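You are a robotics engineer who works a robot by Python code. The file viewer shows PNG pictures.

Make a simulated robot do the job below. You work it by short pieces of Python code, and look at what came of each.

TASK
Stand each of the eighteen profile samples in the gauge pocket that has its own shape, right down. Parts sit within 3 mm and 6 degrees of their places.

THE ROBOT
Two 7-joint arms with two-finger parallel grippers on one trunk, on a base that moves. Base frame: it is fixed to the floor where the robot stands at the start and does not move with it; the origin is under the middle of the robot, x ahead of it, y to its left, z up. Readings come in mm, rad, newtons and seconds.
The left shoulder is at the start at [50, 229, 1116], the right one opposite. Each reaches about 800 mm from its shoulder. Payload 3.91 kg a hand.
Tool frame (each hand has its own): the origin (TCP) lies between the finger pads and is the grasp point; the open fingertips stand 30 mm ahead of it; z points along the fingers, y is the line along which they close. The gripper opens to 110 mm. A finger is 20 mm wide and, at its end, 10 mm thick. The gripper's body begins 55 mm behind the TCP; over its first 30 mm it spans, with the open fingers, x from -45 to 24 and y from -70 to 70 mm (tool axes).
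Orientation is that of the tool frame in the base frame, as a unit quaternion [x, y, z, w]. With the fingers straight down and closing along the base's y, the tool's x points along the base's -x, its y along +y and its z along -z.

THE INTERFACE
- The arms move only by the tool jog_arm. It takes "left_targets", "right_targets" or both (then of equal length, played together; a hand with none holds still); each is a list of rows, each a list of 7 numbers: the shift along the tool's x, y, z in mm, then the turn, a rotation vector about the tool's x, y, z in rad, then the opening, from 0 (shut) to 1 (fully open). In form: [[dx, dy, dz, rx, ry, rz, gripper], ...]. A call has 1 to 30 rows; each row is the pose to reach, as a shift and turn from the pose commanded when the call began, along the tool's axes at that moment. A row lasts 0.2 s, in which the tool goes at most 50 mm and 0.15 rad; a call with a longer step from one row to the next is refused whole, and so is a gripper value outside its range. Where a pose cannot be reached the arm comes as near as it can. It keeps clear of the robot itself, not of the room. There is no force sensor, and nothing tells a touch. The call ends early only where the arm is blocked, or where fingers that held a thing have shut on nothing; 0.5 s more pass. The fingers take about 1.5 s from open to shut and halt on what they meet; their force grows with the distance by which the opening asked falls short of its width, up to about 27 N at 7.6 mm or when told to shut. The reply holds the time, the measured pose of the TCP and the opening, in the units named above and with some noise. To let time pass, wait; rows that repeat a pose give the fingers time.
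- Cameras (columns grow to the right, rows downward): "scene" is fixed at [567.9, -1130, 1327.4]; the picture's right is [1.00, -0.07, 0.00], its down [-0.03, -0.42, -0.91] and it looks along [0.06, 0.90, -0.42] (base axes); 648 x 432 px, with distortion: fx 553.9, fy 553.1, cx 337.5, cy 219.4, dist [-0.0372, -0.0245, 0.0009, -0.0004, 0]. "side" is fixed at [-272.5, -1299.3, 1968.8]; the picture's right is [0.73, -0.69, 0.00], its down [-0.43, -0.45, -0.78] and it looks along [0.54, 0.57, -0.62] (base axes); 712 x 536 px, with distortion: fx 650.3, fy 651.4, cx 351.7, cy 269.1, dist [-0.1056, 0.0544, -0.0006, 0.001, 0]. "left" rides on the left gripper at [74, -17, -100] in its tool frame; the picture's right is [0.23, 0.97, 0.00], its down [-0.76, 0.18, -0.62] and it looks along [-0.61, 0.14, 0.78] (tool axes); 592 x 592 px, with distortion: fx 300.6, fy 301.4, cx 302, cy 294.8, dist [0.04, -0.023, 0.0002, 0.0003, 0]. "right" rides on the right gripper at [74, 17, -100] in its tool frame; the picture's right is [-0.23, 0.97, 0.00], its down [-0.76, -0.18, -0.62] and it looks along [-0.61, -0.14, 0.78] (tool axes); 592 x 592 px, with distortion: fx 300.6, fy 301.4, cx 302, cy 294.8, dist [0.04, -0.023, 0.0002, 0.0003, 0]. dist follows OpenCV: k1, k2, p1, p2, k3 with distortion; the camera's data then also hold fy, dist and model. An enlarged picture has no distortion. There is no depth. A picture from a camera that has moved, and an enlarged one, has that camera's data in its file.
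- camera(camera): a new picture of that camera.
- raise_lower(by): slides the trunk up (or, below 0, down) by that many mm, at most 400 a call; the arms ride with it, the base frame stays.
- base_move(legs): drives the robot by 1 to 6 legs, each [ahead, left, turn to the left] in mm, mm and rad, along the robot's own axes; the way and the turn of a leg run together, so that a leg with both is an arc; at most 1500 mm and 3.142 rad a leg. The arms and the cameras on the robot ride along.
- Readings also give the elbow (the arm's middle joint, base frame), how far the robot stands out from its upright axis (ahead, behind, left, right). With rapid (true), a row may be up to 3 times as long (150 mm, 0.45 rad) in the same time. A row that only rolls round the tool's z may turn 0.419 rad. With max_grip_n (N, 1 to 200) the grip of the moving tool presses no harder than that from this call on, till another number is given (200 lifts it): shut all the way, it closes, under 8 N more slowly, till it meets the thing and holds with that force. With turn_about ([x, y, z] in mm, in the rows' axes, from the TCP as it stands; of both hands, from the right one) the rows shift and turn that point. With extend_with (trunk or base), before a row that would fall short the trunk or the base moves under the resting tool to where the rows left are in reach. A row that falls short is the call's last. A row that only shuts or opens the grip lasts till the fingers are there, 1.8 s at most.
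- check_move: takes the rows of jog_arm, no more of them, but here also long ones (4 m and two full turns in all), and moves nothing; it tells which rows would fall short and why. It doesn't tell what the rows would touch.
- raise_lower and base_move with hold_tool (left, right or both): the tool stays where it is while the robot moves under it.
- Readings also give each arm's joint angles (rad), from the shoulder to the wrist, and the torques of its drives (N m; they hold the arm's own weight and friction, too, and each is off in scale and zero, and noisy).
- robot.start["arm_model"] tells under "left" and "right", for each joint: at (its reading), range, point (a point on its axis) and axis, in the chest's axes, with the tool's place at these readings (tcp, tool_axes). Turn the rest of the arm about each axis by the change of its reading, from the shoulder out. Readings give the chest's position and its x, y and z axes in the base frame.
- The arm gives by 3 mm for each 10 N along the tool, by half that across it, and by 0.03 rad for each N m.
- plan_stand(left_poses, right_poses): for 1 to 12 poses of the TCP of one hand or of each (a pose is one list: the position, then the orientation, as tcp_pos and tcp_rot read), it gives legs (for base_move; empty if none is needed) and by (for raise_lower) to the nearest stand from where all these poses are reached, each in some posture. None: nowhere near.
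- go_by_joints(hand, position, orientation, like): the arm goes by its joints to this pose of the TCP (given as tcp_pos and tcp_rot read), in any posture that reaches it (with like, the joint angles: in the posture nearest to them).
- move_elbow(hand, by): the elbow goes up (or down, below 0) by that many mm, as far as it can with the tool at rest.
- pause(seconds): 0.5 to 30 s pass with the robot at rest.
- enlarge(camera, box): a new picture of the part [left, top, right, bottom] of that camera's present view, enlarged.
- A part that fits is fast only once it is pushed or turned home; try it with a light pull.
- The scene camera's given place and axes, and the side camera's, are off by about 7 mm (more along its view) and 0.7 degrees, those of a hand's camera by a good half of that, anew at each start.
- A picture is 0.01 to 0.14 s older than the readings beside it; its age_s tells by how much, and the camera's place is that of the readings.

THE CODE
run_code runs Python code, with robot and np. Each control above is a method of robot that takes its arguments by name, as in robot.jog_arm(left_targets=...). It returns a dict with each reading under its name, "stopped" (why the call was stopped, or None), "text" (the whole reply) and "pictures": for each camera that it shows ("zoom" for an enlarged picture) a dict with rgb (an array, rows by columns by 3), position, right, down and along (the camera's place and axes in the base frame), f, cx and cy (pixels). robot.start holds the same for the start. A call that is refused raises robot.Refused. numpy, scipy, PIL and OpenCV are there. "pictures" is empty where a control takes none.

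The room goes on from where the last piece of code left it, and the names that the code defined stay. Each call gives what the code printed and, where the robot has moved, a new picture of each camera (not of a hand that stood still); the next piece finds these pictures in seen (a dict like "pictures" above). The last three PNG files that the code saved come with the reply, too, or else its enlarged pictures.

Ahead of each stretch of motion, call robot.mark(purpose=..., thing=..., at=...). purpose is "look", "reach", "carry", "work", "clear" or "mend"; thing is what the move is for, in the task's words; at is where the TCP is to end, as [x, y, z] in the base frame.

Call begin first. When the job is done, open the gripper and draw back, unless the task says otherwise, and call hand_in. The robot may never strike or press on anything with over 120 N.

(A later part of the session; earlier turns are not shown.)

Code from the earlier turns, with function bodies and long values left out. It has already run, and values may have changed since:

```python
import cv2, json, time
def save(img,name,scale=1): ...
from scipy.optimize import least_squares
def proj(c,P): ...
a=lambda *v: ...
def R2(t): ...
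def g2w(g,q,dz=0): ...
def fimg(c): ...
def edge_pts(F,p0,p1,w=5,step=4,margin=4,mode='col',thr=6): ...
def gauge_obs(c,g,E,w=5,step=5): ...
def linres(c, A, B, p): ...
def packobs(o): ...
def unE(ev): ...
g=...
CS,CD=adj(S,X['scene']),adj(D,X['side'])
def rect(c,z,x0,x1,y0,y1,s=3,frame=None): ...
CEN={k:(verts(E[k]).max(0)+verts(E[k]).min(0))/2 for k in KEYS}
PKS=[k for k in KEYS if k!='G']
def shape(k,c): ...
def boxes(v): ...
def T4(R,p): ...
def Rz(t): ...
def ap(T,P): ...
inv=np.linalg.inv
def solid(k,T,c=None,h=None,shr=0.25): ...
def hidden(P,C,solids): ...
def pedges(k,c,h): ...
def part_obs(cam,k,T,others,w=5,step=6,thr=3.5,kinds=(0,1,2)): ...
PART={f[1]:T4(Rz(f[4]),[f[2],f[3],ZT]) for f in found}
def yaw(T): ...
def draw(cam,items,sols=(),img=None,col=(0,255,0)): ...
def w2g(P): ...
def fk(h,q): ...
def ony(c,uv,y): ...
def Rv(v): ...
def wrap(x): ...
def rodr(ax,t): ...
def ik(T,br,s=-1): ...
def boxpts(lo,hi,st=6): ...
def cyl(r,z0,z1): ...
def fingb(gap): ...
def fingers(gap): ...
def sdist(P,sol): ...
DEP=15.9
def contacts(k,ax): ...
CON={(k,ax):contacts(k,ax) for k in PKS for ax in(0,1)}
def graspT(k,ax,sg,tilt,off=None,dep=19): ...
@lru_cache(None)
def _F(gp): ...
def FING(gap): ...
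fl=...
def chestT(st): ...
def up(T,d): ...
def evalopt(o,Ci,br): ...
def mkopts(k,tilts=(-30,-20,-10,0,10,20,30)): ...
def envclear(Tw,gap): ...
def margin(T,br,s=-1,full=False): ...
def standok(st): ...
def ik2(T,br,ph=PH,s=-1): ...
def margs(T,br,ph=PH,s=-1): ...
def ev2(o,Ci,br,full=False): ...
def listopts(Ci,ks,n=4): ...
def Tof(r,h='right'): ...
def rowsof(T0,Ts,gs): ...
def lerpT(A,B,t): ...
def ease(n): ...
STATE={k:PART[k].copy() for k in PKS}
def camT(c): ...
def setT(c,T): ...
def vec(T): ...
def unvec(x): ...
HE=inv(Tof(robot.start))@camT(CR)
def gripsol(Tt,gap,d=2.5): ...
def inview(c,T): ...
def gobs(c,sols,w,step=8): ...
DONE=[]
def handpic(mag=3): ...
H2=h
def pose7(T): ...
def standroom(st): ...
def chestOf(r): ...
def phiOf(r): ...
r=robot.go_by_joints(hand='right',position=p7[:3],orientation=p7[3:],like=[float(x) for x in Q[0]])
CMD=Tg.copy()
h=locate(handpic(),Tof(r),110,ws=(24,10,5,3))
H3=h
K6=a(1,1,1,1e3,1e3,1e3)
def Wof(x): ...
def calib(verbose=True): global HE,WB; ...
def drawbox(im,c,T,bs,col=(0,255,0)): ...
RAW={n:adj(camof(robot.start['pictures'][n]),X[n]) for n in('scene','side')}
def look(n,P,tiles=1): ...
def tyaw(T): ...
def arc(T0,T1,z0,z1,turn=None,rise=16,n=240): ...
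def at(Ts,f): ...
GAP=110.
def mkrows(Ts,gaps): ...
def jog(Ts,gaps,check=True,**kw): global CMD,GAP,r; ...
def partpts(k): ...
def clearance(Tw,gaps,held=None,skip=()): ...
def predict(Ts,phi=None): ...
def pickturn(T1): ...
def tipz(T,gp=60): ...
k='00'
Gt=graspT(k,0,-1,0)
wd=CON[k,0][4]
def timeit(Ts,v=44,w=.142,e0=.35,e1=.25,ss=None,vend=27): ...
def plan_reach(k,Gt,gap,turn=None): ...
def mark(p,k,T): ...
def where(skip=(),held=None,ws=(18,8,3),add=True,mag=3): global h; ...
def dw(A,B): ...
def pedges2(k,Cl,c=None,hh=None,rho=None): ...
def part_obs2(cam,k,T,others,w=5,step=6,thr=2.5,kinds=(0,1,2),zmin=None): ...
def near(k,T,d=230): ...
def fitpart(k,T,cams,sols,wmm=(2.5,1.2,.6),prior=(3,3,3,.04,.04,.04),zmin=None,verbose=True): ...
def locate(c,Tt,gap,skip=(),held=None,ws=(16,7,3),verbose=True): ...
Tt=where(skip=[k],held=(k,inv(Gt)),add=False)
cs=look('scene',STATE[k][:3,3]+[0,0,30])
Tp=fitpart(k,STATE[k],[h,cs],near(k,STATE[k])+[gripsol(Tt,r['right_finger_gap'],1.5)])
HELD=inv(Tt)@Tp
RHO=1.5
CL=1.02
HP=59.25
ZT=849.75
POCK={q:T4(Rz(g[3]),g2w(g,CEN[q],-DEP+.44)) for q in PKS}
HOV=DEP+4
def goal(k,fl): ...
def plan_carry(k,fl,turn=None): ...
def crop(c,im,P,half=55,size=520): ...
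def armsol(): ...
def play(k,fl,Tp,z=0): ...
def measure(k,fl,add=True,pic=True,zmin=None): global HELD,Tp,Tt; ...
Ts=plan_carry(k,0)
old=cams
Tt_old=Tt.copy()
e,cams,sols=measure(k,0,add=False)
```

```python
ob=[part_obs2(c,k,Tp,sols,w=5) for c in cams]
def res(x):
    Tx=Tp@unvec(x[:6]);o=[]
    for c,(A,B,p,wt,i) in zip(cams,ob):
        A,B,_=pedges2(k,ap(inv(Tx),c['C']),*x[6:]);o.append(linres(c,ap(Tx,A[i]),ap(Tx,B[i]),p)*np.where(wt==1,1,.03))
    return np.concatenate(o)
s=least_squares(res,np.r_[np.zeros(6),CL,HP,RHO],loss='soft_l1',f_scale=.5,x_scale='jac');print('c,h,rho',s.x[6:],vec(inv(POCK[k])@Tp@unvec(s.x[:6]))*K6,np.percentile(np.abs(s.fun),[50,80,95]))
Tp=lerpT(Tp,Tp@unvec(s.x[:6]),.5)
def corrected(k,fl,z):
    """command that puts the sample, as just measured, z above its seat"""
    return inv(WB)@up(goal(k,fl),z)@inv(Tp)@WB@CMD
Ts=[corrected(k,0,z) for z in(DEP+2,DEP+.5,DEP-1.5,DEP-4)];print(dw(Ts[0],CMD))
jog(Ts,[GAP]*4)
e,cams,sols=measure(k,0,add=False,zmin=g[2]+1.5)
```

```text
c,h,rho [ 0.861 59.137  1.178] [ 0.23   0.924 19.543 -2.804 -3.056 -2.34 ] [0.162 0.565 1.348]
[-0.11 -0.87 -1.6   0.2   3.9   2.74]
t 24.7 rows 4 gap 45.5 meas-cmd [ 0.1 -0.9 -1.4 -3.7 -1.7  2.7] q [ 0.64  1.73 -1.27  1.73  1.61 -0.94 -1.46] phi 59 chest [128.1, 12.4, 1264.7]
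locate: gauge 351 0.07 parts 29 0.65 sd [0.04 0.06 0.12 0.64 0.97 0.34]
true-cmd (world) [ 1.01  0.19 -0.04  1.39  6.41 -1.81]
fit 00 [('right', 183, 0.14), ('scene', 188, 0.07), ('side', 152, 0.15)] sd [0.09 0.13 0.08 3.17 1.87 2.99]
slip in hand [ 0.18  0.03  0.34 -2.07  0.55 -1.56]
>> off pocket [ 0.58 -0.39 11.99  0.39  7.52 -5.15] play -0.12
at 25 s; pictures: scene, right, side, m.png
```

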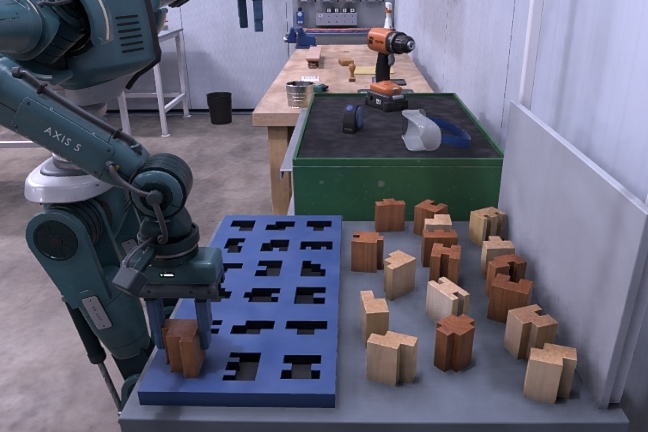

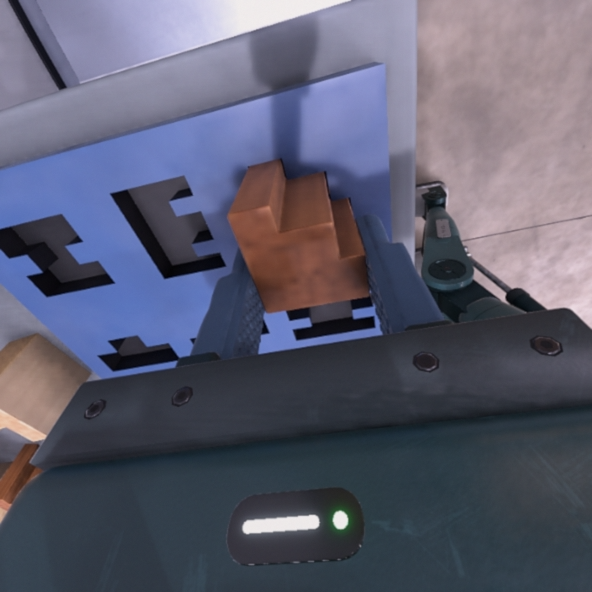

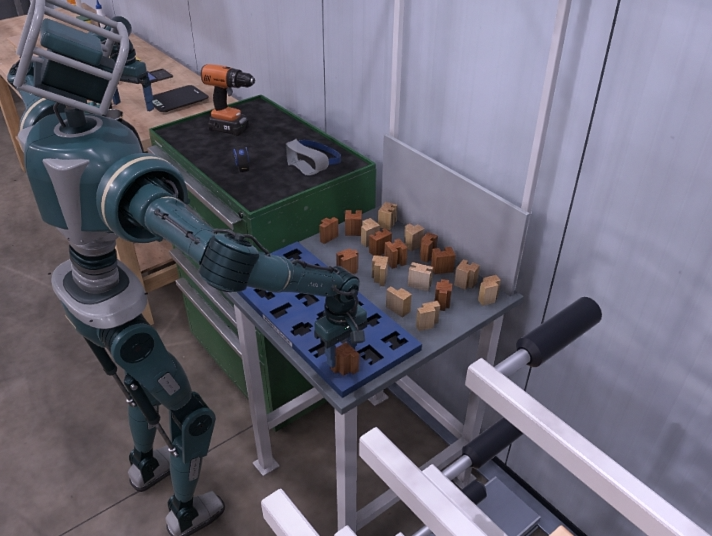

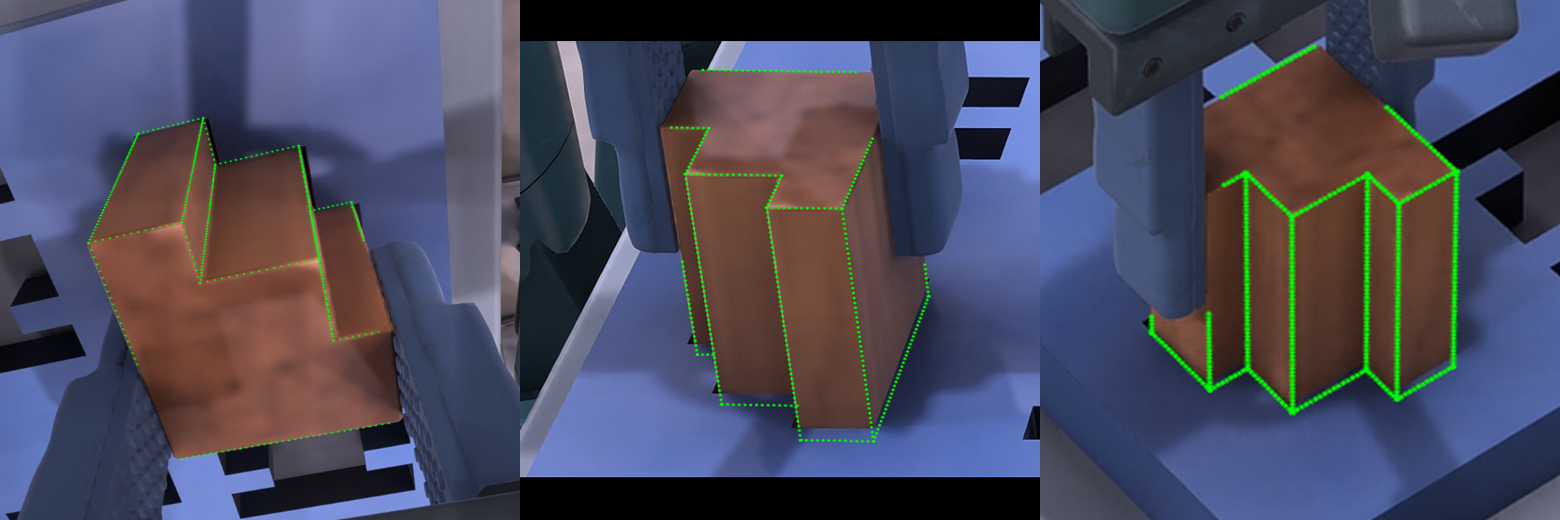

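```python
def seat(k,fl,e):
    T1=lerpT(up(CMD,-e[2]-.6),corrected(k,fl,-.6),.5);jog([lerpT(CMD,T1,t) for t in(.4,.8,1)],[GAP]*3,check=False)
    return measure(k,fl,add=False,zmin=g[2]+1.5)[0]
def release(k,fl,extra=11):
    mark('clear',k,up(CMD,45));jog([CMD],[wd+extra],check=False);STATE[k]=goal(k,fl).copy();DONE.append(k)
    Tt=where(skip=[k],held=(k,HELD),add=True);sols=near(k,STATE[k])+[gripsol(Tt,r['right_finger_gap'],1.5)]
    STATE[k]=fitpart(k,STATE[k],[h,look('scene',STATE[k][:3,3]+[0,0,35])],sols,zmin=g[2]+1.5,prior=(1,1,3,.01,.01,.02))
    print('>> seated',k,dw(STATE[k],goal(k,fl)))
e=seat(k,0,e)
if e[2]<1.2: release(k,0)
PN=np.radians(np.arange(20,181,10));listopts(inv(chestOf(r)),['11','12','21','30','32','42'],6)
```

```text
t 25.5 rows 3 gap 45.5 meas-cmd [ 0.3  0.3  0.5 -0.4 -3.6 -3.2] q [ 0.62  1.71 -1.29  1.72  1.6  -0.9  -1.46] phi 58 chest [128.1, 12.5, 1264.7]
locate: gauge 354 0.08 parts 20 1.01 sd [0.04 0.07 0.1  0.53 1.09 0.32]
true-cmd (world) [0.93 0.33 0.35 2.04 2.38 3.14]
fit 00 [('right', 162, 0.24), ('scene', 156, 0.08), ('side', 125, 0.21)] sd [0.14 0.15 0.09 3.48 2.71 4.07]
slip in hand [-0.06  0.06  0.46  4.8  -0.84  3.99]
>> off pocket [ 0.43  0.06  0.23  6.02 -1.03  6.36] play -0.01
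t 26.1 rows 1 gap 56.2 meas-cmd [-0.2  0.2 -1.4 -0.4 -3.6 -3.2] q [ 0.62  1.71 -1.29  1.72  1.59 -0.9  -1.46] phi 58 chest [128.3, 12.4, 1264.7]
locate: gauge 363 0.09 parts 21 1.09 sd [0.03 0.06 0.09 0.52 1.07 0.33]
true-cmd (world) [ 1.1   0.43 -0.7   1.43  1.35  3.34]
fit 00 [('right', 218, 0.11), ('scene', 213, 0.05)] sd [0.11 0.16 0.09 3.21 2.33 1.96]
>> seated 00 [ 0.44 -0.1  -0.14  2.34 -1.08  5.51]
11  [11: 0.28 a1 s-1 t20 f1 ph90-180 q7 0.3>0.2] [0: 0.20 a1 s+1 t-20 f0 ph60-110 q7 -2.7>0.2] [1: 0.14 a1 s+1 t-20 f1 ph90-180 q7 -2.8>-2.8] [10: 0.10 a1 s-1 t20 f0 ph60-110 q7 0.4>-2.9]
12  [0: 0.28 a1 s+1 t-20 f0 ph50-110 q7 -2.2>0.1] [1: 0.16 a1 s+1 t0 f0 ph60-140 q7 -2.7>0.3] [4: 0.13 a1 s-1 t0 f0 ph60-110 q7 0.5>-2.9]
21  [11: 0.28 a1 s-1 t20 f0 ph60-110 q7 1.2>-2.6] [6: 0.28 a1 s+1 t-20 f0 ph60-110 q7 -1.9>0.5] [10: 0.25 a1 s-1 t0 f0 ph70-130 q7 0.7>-2.6] [7: 0.25 a1 s+1 t0 f0 ph70-130 q7 -2.5>0.5] [4: 0.25 a0 s-1 t0 f0 ph70-130 q7 2.2>-1.1] [1: 0.25 a0 s+1 t0 f0 ph70-130 q7 -0.9>2.1]
30  [11: 0.24 a1 s-1 t20 f0 ph70-110 q7 1.9>-2.3] [6: 0.24 a1 s+1 t-20 f0 ph70-110 q7 -1.3>0.9] [1: 0.20 a0 s+1 t0 f0 ph70-120 q7 -0.1>2.5] [10: 0.19 a1 s-1 t0 f0 ph80-120 q7 1.5>-2.2] [7: 0.19 a1 s+1 t0 f0 ph80-120 q7 -1.7>0.9] [2: 0.10 a0 s+1 t20 f0 ph80-100 q7 0.1>2.9]
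32  [11: 0.28 a1 s-1 t20 f0 ph50-110 q7 1.5>-2.5] [6: 0.28 a1 s+1 t-20 f0 ph50-110 q7 -1.6>0.6] [3: 0.28 a0 s-1 t-20 f0 ph50-110 q7 2.6>-0.6] [2: 0.28 a0 s+1 t20 f0 ph50-110 q7 -0.5>2.5] [4: 0.25 a0 s-1 t0 f0 ph60-130 q7 2.7>-0.8] [1: 0.25 a0 s+1 t0 f0 ph60-130 q7 -0.5>2.3]
42  [9: 0.21 a1 s-1 t20 f0 ph50-120 q7 0.4>-2.5] [6: 0.21 a1 s+1 t-20 f0 ph50-120 q7 -2.7>0.7]
at 26 s; pictures: scene, right, side, m.png
```

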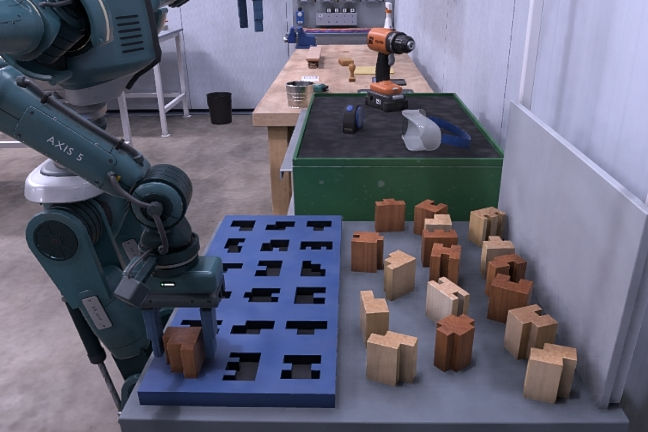

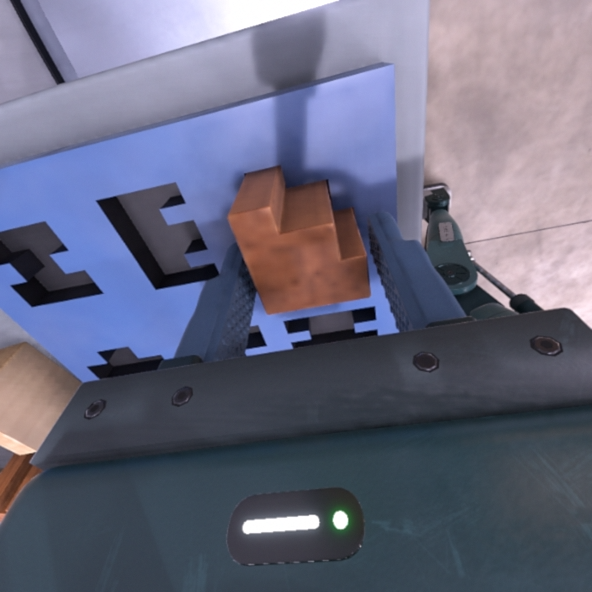

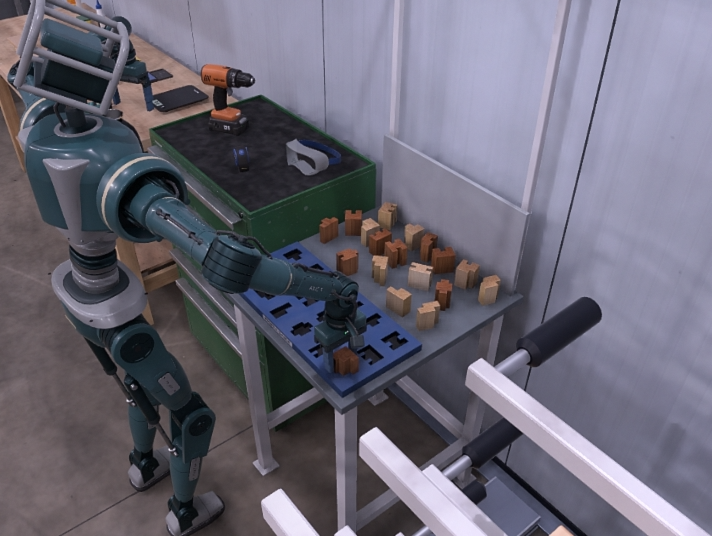

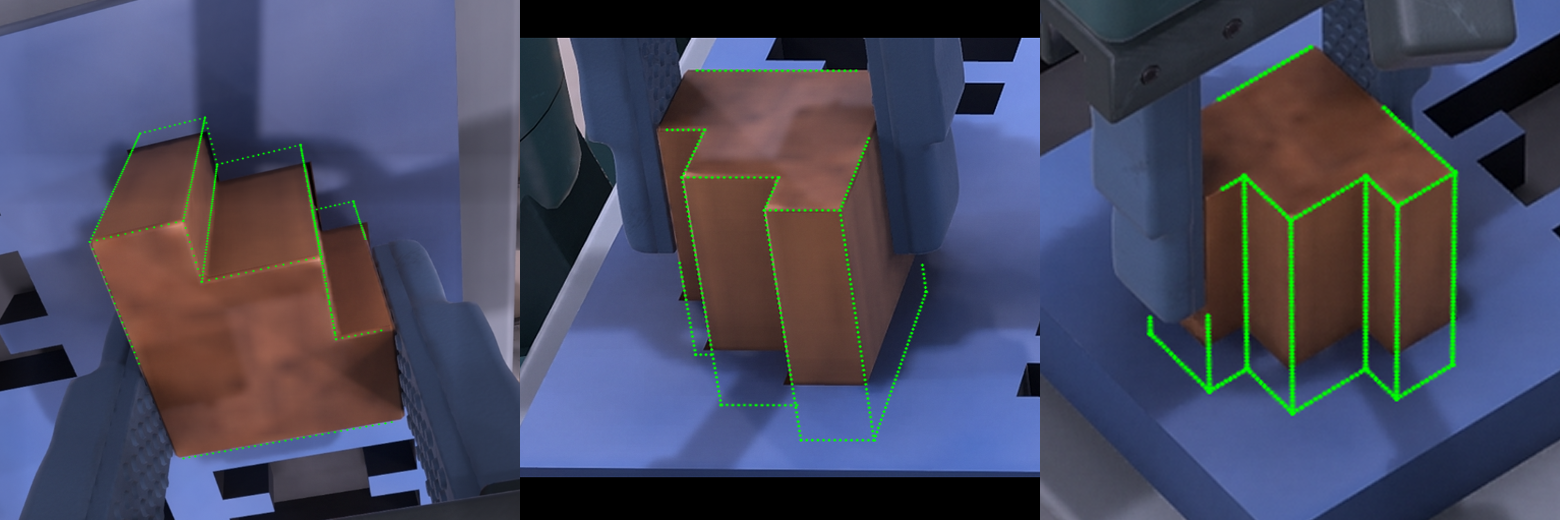

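```python
RHO=1.3;CL=.93;HP=59.25
def turnfrom(T0,q0,T1,phi=None):
    d=wrap(tyaw(T1)-tyaw(T0));best=None
    for dd in(d,d-2*np.pi*np.sign(d)):
        Ts,_=arc(T0,T1,0,0,dd,n=24);Q=predict(Ts,100);Q=Q[np.abs(Q).sum(1)>0]
        if len(Q)==0: return d,0
        q=np.unwrap(Q[:,6]);q+=2*np.pi*np.round((q0-q[0])/2/np.pi)
        sc=max(abs(q[-1]),2.9)+.01*abs(dd)
        if best is None or sc<best[0]: best=(sc,dd,q[-1])
    return best[1:]
def coarse(T0,T1,turn,h0,h1,n=8):
    D_,ss=arc(up(T0,h0),up(T1,h1),0,0,turn,rise=0,n=100);return [D_[int(np.searchsorted(ss,s-1e-9))] for s in np.linspace(0,1,n+1)]+[T1]
def trial(k,ax,sg,tilt,fl=0,off=None,show=True):
    Gt=graspT(k,ax,sg,tilt,off);T1=inv(WB)@STATE[k]@Gt;T2=inv(WB)@goal(k,fl)@Gt
    t1,q1=turnfrom(CMD,r['right_joint angles'][6],T1);t2,q2=turnfrom(T1,q1,T2)
    Ts=coarse(CMD,T1,t1,45,55)+coarse(T1,T2,t2,75,60)
    c=robot.check_move(right_targets=mkrows(Ts,[60]*len(Ts)))['text']
    if show: print(k,(ax,sg,tilt,fl),'turns %.0f %.0f q7 %.1f %.1f'%(np.degrees(t1),np.degrees(t2),q1,q2),c[:150].replace('right hand would fall short: ',''))
    return c.startswith('every'),t1,t2
t0=time.time()
for k_,o in[('21',(1,1,0)),('21',(1,1,-15)),('21',(0,1,0)),('12',(1,1,0)),('12',(1,1,-15)),('32',(1,1,0)),('32',(0,1,0)),('30',(1,1,0)),('11',(1,-1,20,1))]: trial(k_,*o)
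print(time.time()-t0)
```

```text
21 (1, 1, 0, 0) turns 82 -172 q7 -2.4 0.5 every row is in reach
21 (1, 1, -15, 0) turns 82 -172 q7 -2.2 0.5 every row is in reach
21 (0, 1, 0, 0) turns -8 -172 q7 -0.9 2.1 every row is in reach
12 (1, 1, 0, 0) turns 96 -187 q7 -2.7 0.2 every row is in reach
12 (1, 1, -15, 0) turns 96 -187 q7 -2.4 0.1 every row is in reach
32 (1, 1, 0, 0) turns 41 -131 q7 -2.1 0.7 every row is in reach
32 (0, 1, 0, 0) turns -49 -131 q7 -0.5 2.2 every row is in reach
30 (1, 1, 0, 0) turns 7 -97 q7 -1.7 0.9 every row is in reach
11 (1, -1, 20, 1) turns -112 21 q7 0.3 0.3 every row is in reach
1.7928273677825928
at 26 s; pictures: scene, side
```

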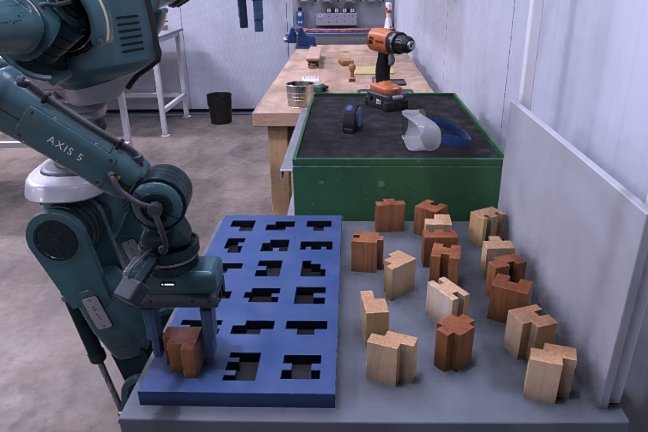

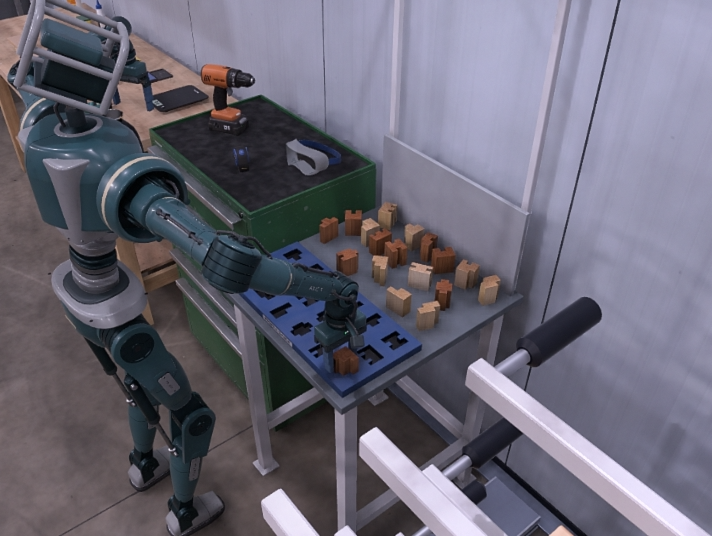

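```python
def jogs(Ts,gaps):
    if len(Ts)<=30: return jog(Ts,gaps)
    m=len(Ts)-6 if len(Ts)<=36 else 30
    jog(Ts[:m],gaps[:m]);return jog(Ts[m:],gaps[m:])
def pick(k_,ax,sg,tilt,fl_=0,off=None,extra=14,minclear=3):
    global k,fl,Gt,wd,HELD,TURN2,Tt,Tp
    ok,t1,t2=trial(k_,ax,sg,tilt,fl_,off);assert ok
    k,fl,TURN2=k_,fl_,t2;Gt=graspT(k,ax,sg,tilt,off);wd=CON[k,ax][4]
    Ts,gaps=plan_reach(k,Gt,wd+extra,t1);assert clearance([WB@T for T in Ts],gaps)[0]>=minclear
    print('place clear',clearance([goal(k,fl)@Gt],[wd+11],skip=[k]))
    mark('reach',k,Ts[-1]);jogs(Ts+[Ts[-1]],gaps+[wd-10]);assert abs(r['right_finger_gap']-wd)<3
    Tt=where(skip=[k],held=(k,inv(Gt)))
    Tp=fitpart(k,STATE[k],[h,look('scene',STATE[k][:3,3]+[0,0,30])],near(k,STATE[k])+[gripsol(Tt,r['right_finger_gap'],1.5)])
    HELD=inv(Tt)@Tp;print('part moved',dw(Tp,STATE[k]),'in hand',(vec(Gt@HELD)*K6).round(1))
def carry():
    global e
    d=wrap(tyaw(inv(WB)@goal(k,fl)@inv(HELD))-tyaw(CMD)-TURN2)+TURN2
    Ts=plan_carry(k,fl,d);mark('carry',k,up(Ts[-1],-HOV));jogs(Ts,[GAP]*len(Ts));e=measure(k,fl)[0]
def enter():
    global e
    assert np.abs(e[:2]).max()<4 and abs(e[2]-HOV)<2.5 and np.abs(e[3:]).max()<60
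    Ts=[corrected(k,fl,z) for z in(DEP+1.6,DEP+.4,DEP-1.5,DEP-4.5)];jog(Ts,[GAP]*4,check=False)
    e=measure(k,fl,add=False,zmin=g[2]+1.5)[0];return e[2]<DEP-2.2
def finish():
    global e
    e=seat(k,fl,e)
    if e[2]<1.2: release(k,fl)
HOV=DEP+3.5
pick('30',1,1,0);carry()
```

```text
30 (1, 1, 0, 0) turns 7 -97 q7 -1.7 0.9 every row is in reach
reach 30 turn 7 rows 12 clear (5.2, 0, '00') others (56.4, 11, '20')
place clear (88.1, 0, 'torso')
t 29.6 rows 13 gap 31.2 meas-cmd [-1.6  1.6 -0.  -1.9  3.6 -1. ] q [ 1.    0.85 -1.04  0.83  1.24 -1.39 -1.7 ] phi 103 chest [128.3, 12.4, 1265.0]
locate: gauge 237 0.07 parts 393 0.68 sd [0.03 0.03 0.06 0.61 0.77 0.25]
true-cmd (world) [-1.05  1.4   0.06 -2.58  0.44  1.83]
fit 30 [('right', 143, 0.03), ('scene', 138, 0.05)] sd [0.09 0.08 0.13 1.52 2.06 1.94]
part moved [-1.35  0.19 -0.16  2.27 -0.17  2.92] in hand [-1.1  0.3 -0.2 -0.8 -4.8  1.1]
carry 30 turn -97 rows 16 z 872 888 clear (42.1, 0, '11')
t 33.3 rows 16 gap 31.3 meas-cmd [-0.6  0.5  0.2  2.5  1.5 -0.7] q [ 0.55  1.35 -1.03  2.25  1.12 -1.34  0.99] phi 88 chest [128.2, 12.4, 1264.9]
locate: gauge 611 0.13 parts 0 -1.00 sd [0.02 0.03 0.03 0.23 0.58 0.19]
true-cmd (world) [ 0.02 -1.11 -0.44 -1.31  1.77  2.22]
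fit 30 [('right', 143, 0.05), ('scene', 265, 0.17)] sd [0.06 0.13 0.07 2.42 1.77 2.34]
slip in hand [ 0.12  0.06 -2.16  2.06  3.49 -3.86]
>> off pocket [ 0.15 -1.13 16.8   0.59  5.14 -1.65] play -0.6
at 33 s; pictures: scene, right, side, m.png
```

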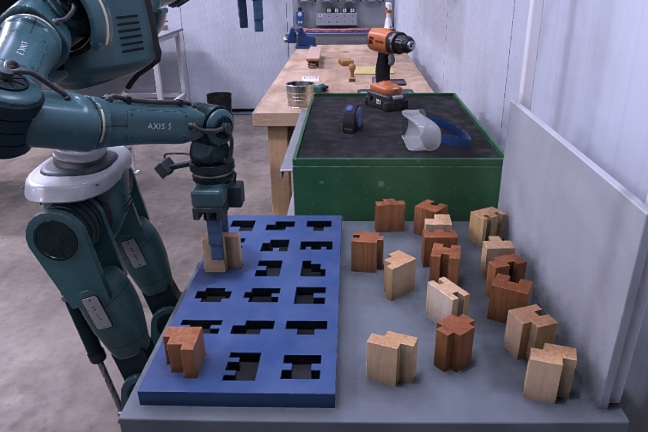

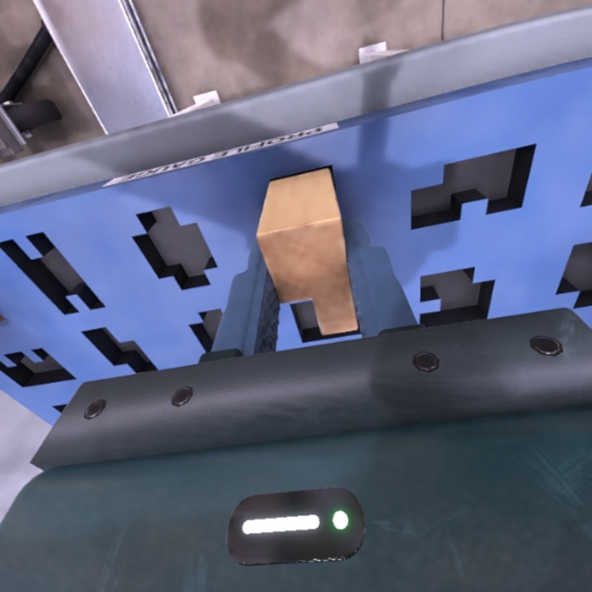

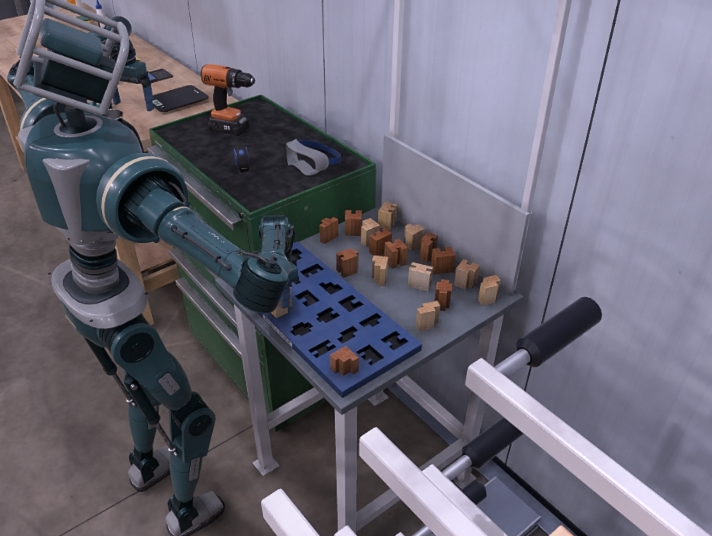

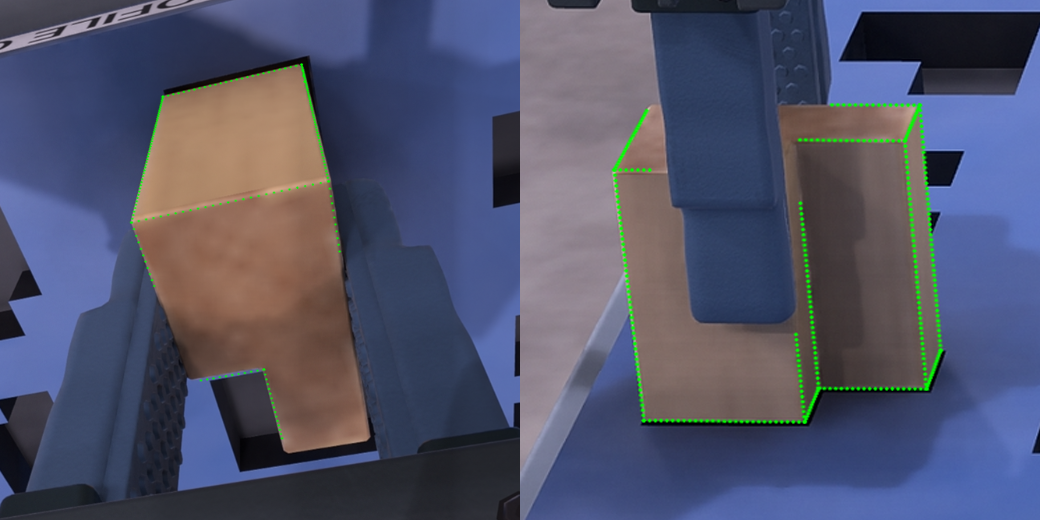

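```python
def enter():
    global e
    assert np.abs(e[:2]).max()<4 and DEP+.2<e[2]<DEP+8 and np.abs(e[3:]).max()<60
    z0=min(e[2],DEP+2)
    Ts=[corrected(k,fl,z) for z in(z0,min(z0,DEP+.5),DEP-1.5,DEP-4.5)];jog(Ts,[GAP]*4,check=False)
    e=measure(k,fl,add=False,zmin=g[2]+1.5)[0];return e[2]<DEP-2.2
if enter(): finish()
```

```text
t 34.4 rows 4 gap 31.3 meas-cmd [-0.8 -0.7  0.6  1.5 -1.3 -1.1] q [ 0.53  1.34 -1.03  2.25  1.1  -1.33  1.  ] phi 87 chest [128.3, 12.3, 1264.9]
locate: gauge 580 0.12 parts 0 -1.00 sd [0.02 0.03 0.03 0.23 0.58 0.2 ]
true-cmd (world) [ 0.23 -1.48 -0.4  -1.05 -2.31  1.34]
fit 30 [('right', 117, 0.08), ('scene', 191, 0.1)] sd [0.11 0.17 0.13 3.07 2.86 2.75]
slip in hand [-0.02  0.04 -0.02  0.13 -6.59  0.53]
>> off pocket [  0.46  -0.27  11.42   0.77 -10.63  -0.34] play 0.11
t 35.3 rows 3 gap 31.3 meas-cmd [-0.1 -0.3 -0.2  3.2 -4.7 -0.9] q [ 0.52  1.32 -1.05  2.23  1.07 -1.32  0.99] phi 88 chest [128.2, 12.3, 1265.0]
locate: gauge 509 0.16 parts 0 -1.00 sd [0.02 0.03 0.03 0.28 0.67 0.22]
true-cmd (world) [ 0.38 -0.56  0.34 -2.77 -5.26  2.71]
fit 30 [('right', 102, 0.05), ('scene', 149, 0.09)] sd [0.15 0.21 0.1  3.68 3.56 2.75]
slip in hand [ 0.11 -0.01 -0.18  0.05 -0.42  0.02]
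>> off pocket [ 0.58  0.71 -0.02 -1.01 -8.82  1.22] play -0.16
t 35.9 rows 1 gap 42.6 meas-cmd [ 0.9  0.8  0.7  1.3 -2.6 -0.9] q [ 0.52  1.32 -1.05  2.22  1.07 -1.32  0.99] phi 88 chest [128.3, 12.4, 1264.9]
locate: gauge 477 0.15 parts 0 -1.00 sd [0.02 0.03 0.03 0.28 0.72 0.23]
true-cmd (world) [ 0.52 -0.59 -0.77 -2.22 -3.66  2.91]
fit 30 [('right', 113, 0.04), ('scene', 164, 0.1)] sd [0.15 0.2  0.08 3.59 3.31 2.24]
>> seated 30 [ 0.43  0.67 -0.26  2.68  1.16  0.99]
at 36 s; pictures: scene, right, side, m.png
```

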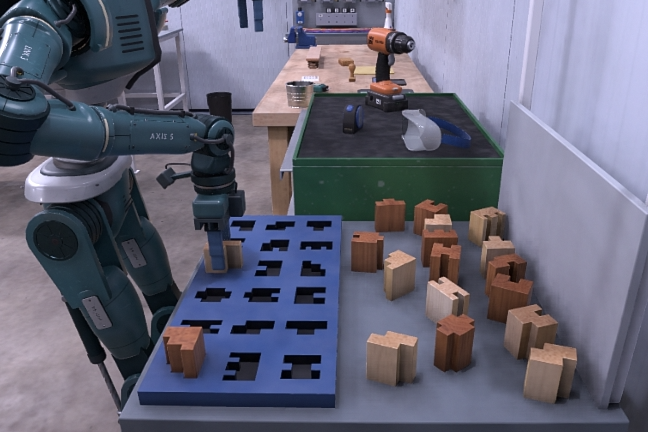

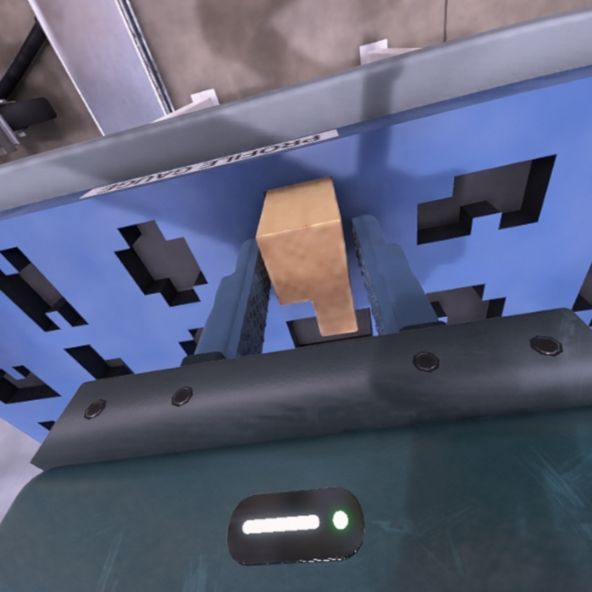

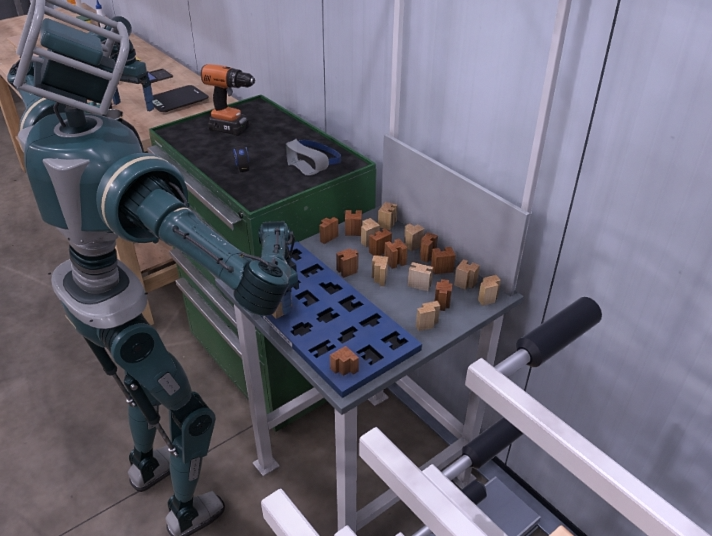

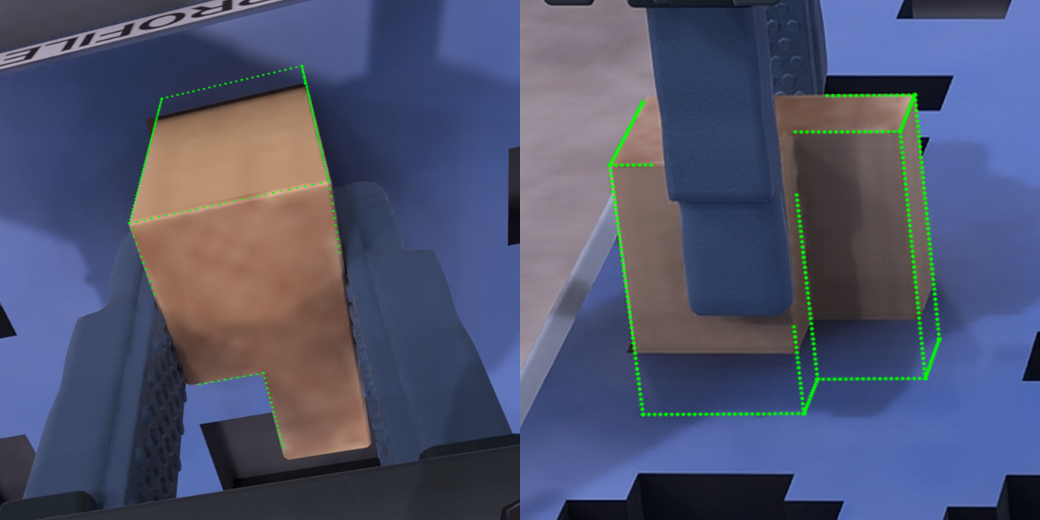

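```python
def pick(k_,ax,sg,tilt,fl_=0,off=None,extra=14,minclear=3):
    global k,fl,Gt,wd,HELD,TURN2,Tt,Tp
    ok,t1,t2=trial(k_,ax,sg,tilt,fl_,off);assert ok
    k,fl,TURN2=k_,fl_,t2;Gt=graspT(k,ax,sg,tilt,off);wd=CON[k,ax][4]
    Ts,gaps=plan_reach(k,Gt,wd+extra,t1);assert clearance([WB@T for T in Ts],gaps)[0]>=minclear
    pc=clearance([goal(k,fl)@Gt],[wd+11],skip=[k]);print('place clear',pc);assert pc[0]>2
    mark('reach',k,Ts[-1]);jogs(Ts+[Ts[-1]],gaps+[wd-16]);assert abs(r['right_finger_gap']-wd)<3
    Tt=where(skip=[k],held=(k,inv(Gt)))
    Tp=fitpart(k,STATE[k],[h,look('scene',STATE[k][:3,3]+[0,0,30])],near(k,STATE[k])+[gripsol(Tt,r['right_finger_gap'],1.5)])
    HELD=inv(Tt)@Tp;print('part moved',dw(Tp,STATE[k]),'in hand',(vec(Gt@HELD)*K6).round(1))
HOV=DEP+4.5;calib()
pick('21',1,-1,0);carry()
```

```text
HE [-4.434  1.434  1.063 -3.618  3.569 -1.215] [  73.261   12.278 -100.062] W [1.448 3.656 0.551 0.53  0.194 0.403] rms [0.896 0.81  0.834 0.611 1.004 0.492]
21 (1, -1, 0, 0) turns -8 188 q7 0.7 -2.6 every row is in reach
reach 21 turn -8 rows 12 clear (5.2, 0, '30') others (33.5, 11, '32')
place clear (56.7, 0, '30')
t 39.4 rows 13 gap 39.4 meas-cmd [-0.2  1.2  0.7 -0.4  0.3  2.7] q [ 0.95  0.63 -1.03  1.18  1.07 -1.51  0.66] phi 113 chest [128.3, 12.4, 1264.9]
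locate: gauge 273 0.13 parts 50 1.29 sd [0.02 0.04 0.15 0.84 1.54 0.26]
true-cmd (world) [ 0.51  0.8  -0.47  1.75  0.55 -1.95]
fit 21 [('right', 231, 0.08), ('scene', 273, 0.14)] sd [0.07 0.1  0.08 1.84 1.91 2.45]
part moved [ 0.24  0.9  -0.02  2.12  2.07  3.72] in hand [ 0.2  0.1  0.5 -0.  -1.6  5.7]
carry 21 turn 188 rows 27 z 872 888 clear (40.0, 3, '32')
t 45.3 rows 27 gap 39.4 meas-cmd [-0.1  0.4 -2.1  0.5  1.3 -2.9] q [ 0.82  1.38 -1.19  1.89  1.32 -1.27 -2.52] phi 83 chest [128.3, 12.3, 1264.5]
locate: gauge 980 0.10 parts 9 1.09 sd [0.01 0.01 0.02 0.17 0.36 0.11]
true-cmd (world) [ 0.17  0.29  1.11 -0.67  0.71  1.72]
fit 21 [('right', 235, 0.1), ('scene', 346, 0.08), ('side', 174, 0.12)] sd [0.05 0.08 0.06 1.64 1.43 1.56]
slip in hand [ 0.12  0.15 -0.05  0.91  4.42 -4.03]
>> off pocket [ 0.23  0.41 21.46  0.18  5.07 -2.31] play 0.11
at 45 s; pictures: scene, right, side, m.png
```

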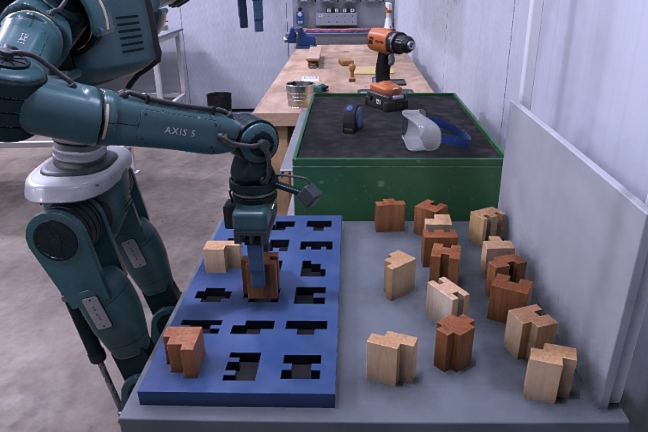

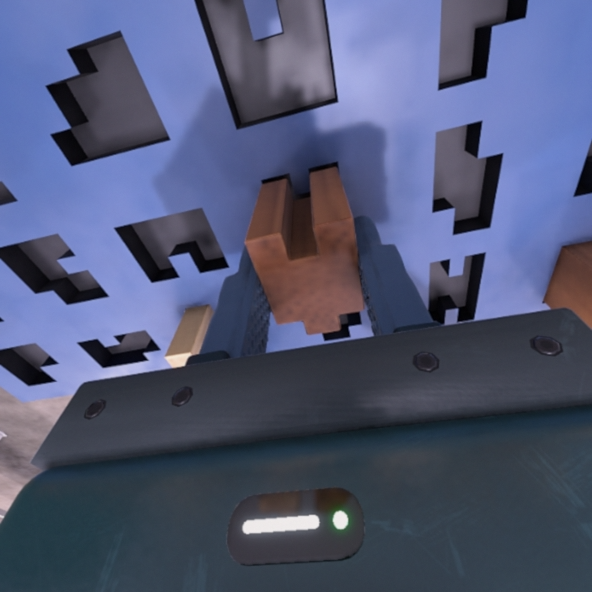

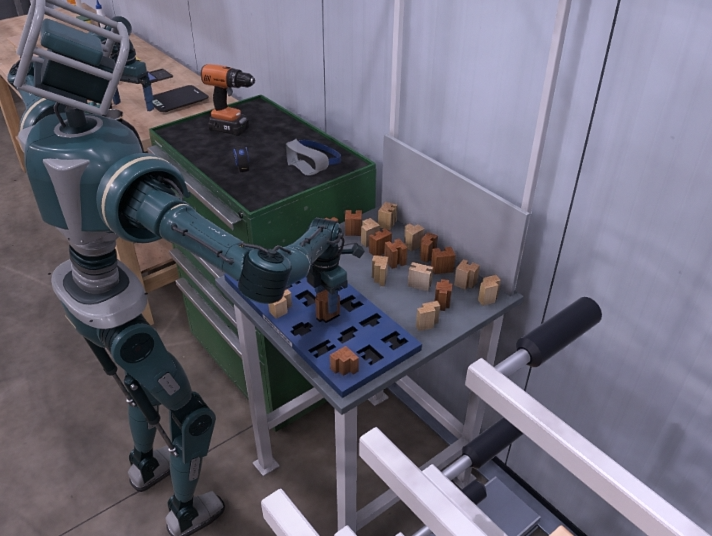

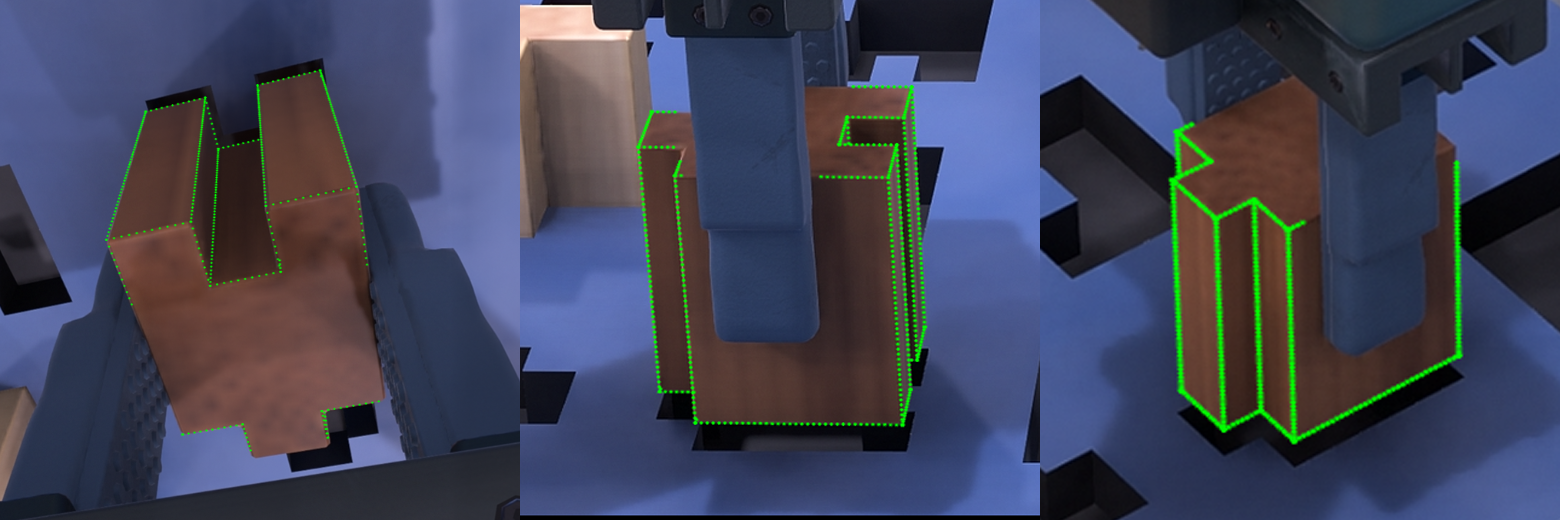

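```python
if enter(): finish()
if DONE[-1]==k:
    for k_,o in[('12',(1,1,0)),('12',(1,1,-12)),('32',(1,1,0))]: trial(k_,*o)
```

```text
t 46.5 rows 4 gap 39.4 meas-cmd [-1.1 -0.8 -0.5  3.   4.2  3.4] q [ 0.8   1.37 -1.2   1.88  1.3  -1.24 -2.52] phi 82 chest [128.3, 12.4, 1264.5]
locate: gauge 898 0.10 parts 6 1.13 sd [0.01 0.01 0.02 0.19 0.36 0.11]
true-cmd (world) [-0.27  0.17  0.27 -0.4  -2.63 -1.42]
fit 21 [('right', 187, 0.08), ('scene', 271, 0.05), ('side', 121, 0.13)] sd [0.07 0.11 0.08 2.19 1.9  1.79]
slip in hand [ 0.02  0.06  0.02  0.38 -1.21 -1.22]
>> off pocket [-0.22 -0.06 10.57  0.96 -4.51 -4.36] play 0.27
t 47.4 rows 3 gap 39.4 meas-cmd [ 0.7 -0.  -0.6  3.5  6.4  5.6] q [ 0.78  1.35 -1.21  1.86  1.28 -1.22 -2.52] phi 82 chest [128.2, 12.4, 1264.5]
locate: gauge 871 0.11 parts 2 1.18 sd [0.01 0.01 0.02 0.19 0.36 0.11]
true-cmd (world) [ 0.31  0.22  0.82 -0.6  -4.67 -4.22]
fit 21 [('right', 179, 0.14), ('scene', 224, 0.06), ('side', 97, 0.16)] sd [0.11 0.15 0.1  2.8  2.64 2.  ]
slip in hand [-0.12 -0.07  0.05 -0.74 -0.47  0.79]
>> off pocket [ 0.45  0.   -0.   -0.27 -4.77 -4.19] play 0.05
t 48.3 rows 1 gap 51.5 meas-cmd [ 0.9 -0.  -0.4  1.2  0.5 -0.4] q [ 0.78  1.35 -1.21  1.86  1.29 -1.22 -2.52] phi 82 chest [128.3, 12.4, 1264.5]
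locate: gauge 858 0.10 parts 2 1.17 sd [0.01 0.01 0.02 0.19 0.36 0.11]
true-cmd (world) [ 0.51  0.31  0.67 -0.58  0.57  1.25]
fit 21 [('right', 217, 0.07), ('scene', 228, 0.06)] sd [0.11 0.15 0.08 2.76 2.7  2.01]
>> seated 21 [ 0.11  0.05 -0.25 -1.1   0.07  1.3 ]
12 (1, 1, 0, 0) turns 7 -187 q7 -2.7 0.2 every row is in reach
12 (1, 1, -12, 0) turns 7 -187 q7 -2.4 0.1 every row is in reach
32 (1, 1, 0, 0) turns -49 -131 q7 -2.1 0.7 every row is in reach
at 48 s; pictures: scene, right, side, m.png
```

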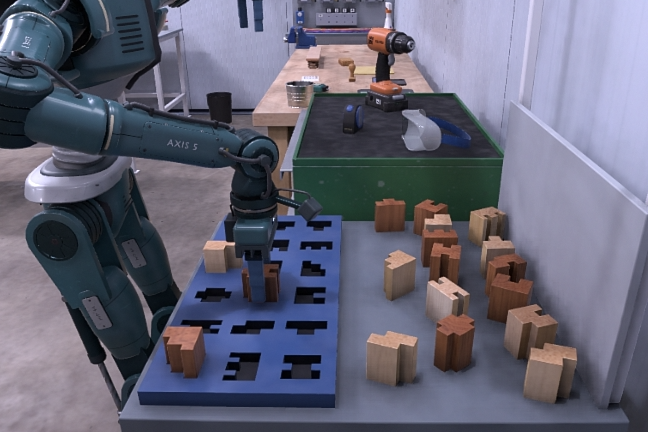

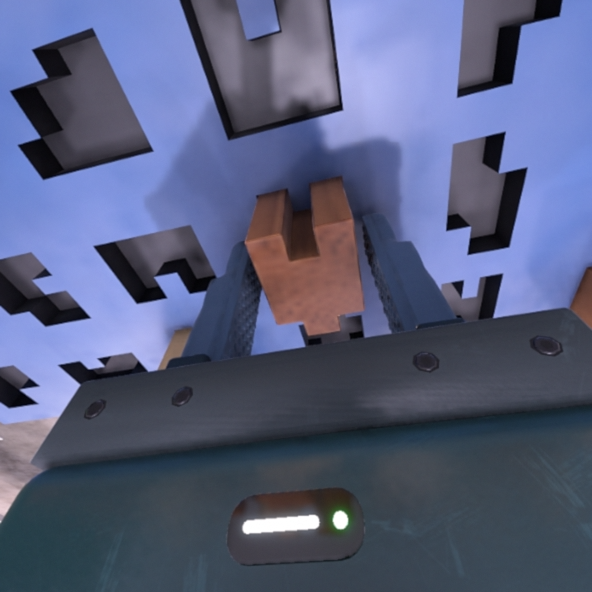

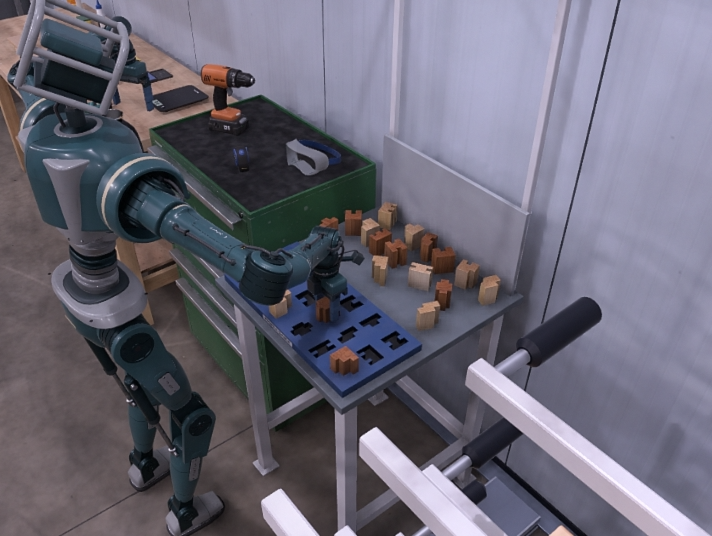

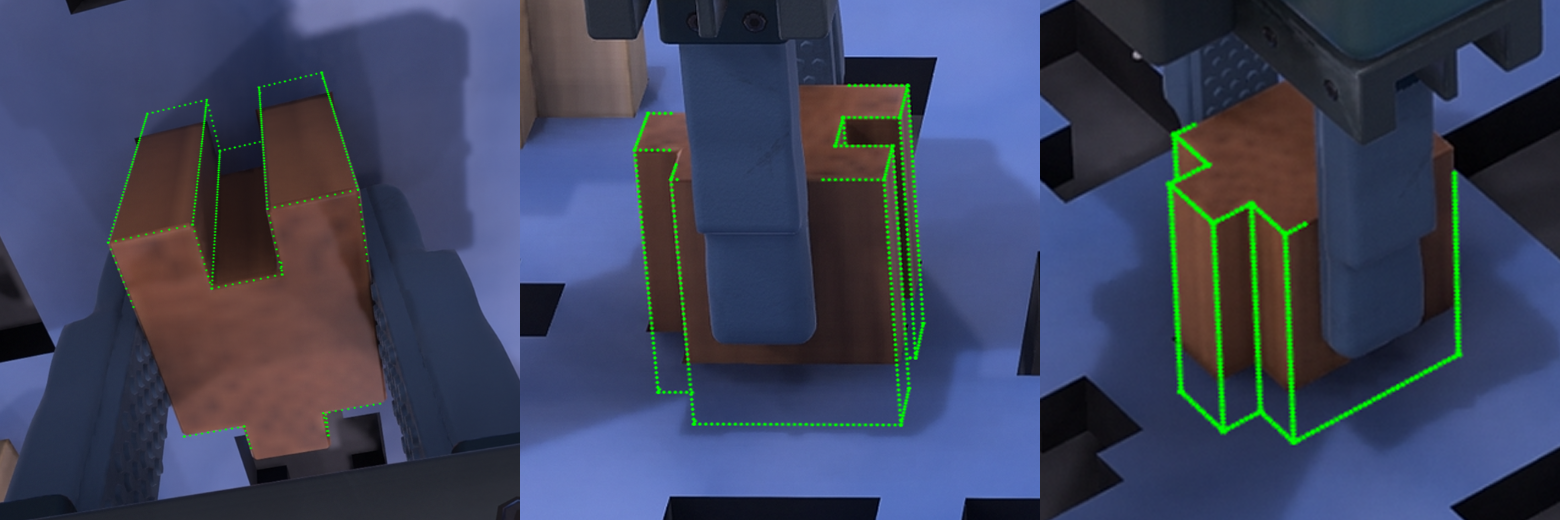

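```python
HOV=DEP+4
pick('12',1,1,-12);carry()
```

```text
12 (1, 1, -12, 0) turns 7 -187 q7 -2.4 0.1 every row is in reach
reach 12 turn 7 rows 15 clear (5.0, 0, '21') others (20.5, 14, 'panel/cabinet')
place clear (49.5, 0, '21')
t 52.2 rows 16 gap 31.4 meas-cmd [ 0.1  0.7  0.8 -3.8 -3.4 -1. ] q [ 1.1   0.31 -1.27  1.01  0.99 -1.29 -2.48] phi 110 chest [128.3, 12.4, 1264.8]
locate: gauge 0 -1.00 parts 213 0.55 sd [0.16 0.2  0.37 3.27 3.79 1.95]
true-cmd (world) [-0.86 -0.36 -0.37 -3.85  2.97 -0.02]
fit 12 [('right', 123, 0.19), ('scene', 176, 0.1)] sd [0.09 0.27 0.08 4.72 2.2  2.99]
part moved [-0.05  0.38  0.12  9.58  1.31  0.24] in hand [ -1.   -0.9   0.5 -13.4   2.    0.3]
carry 12 turn -187 rows 27 z 872 888 clear (18.0, 0, '22')
t 58.1 rows 27 gap 31.7 meas-cmd [-2.  -0.2 -0.   0.3 -2.1 -1.7] q [ 0.72  1.   -0.7   1.18  1.18 -1.72  0.09] phi 109 chest [128.3, 12.3, 1264.9]
locate: gauge 641 0.11 parts 112 0.79 sd [0.02 0.02 0.03 0.34 0.68 0.15]
true-cmd (world) [ 1.35  0.43 -0.09 -0.6  -3.77  2.05]
fit 12 [('right', 125, 0.06), ('scene', 269, 0.08), ('side', 142, 0.15)] sd [0.05 0.12 0.08 2.28 1.52 1.94]
slip in hand [ 0.18  0.71  0.27 11.68  3.37  4.58]
>> off pocket [ 1.69  1.23 20.07 11.42 -0.43  6.65] play -1.22
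at 58 s; pictures: scene, right, side, m.png
```

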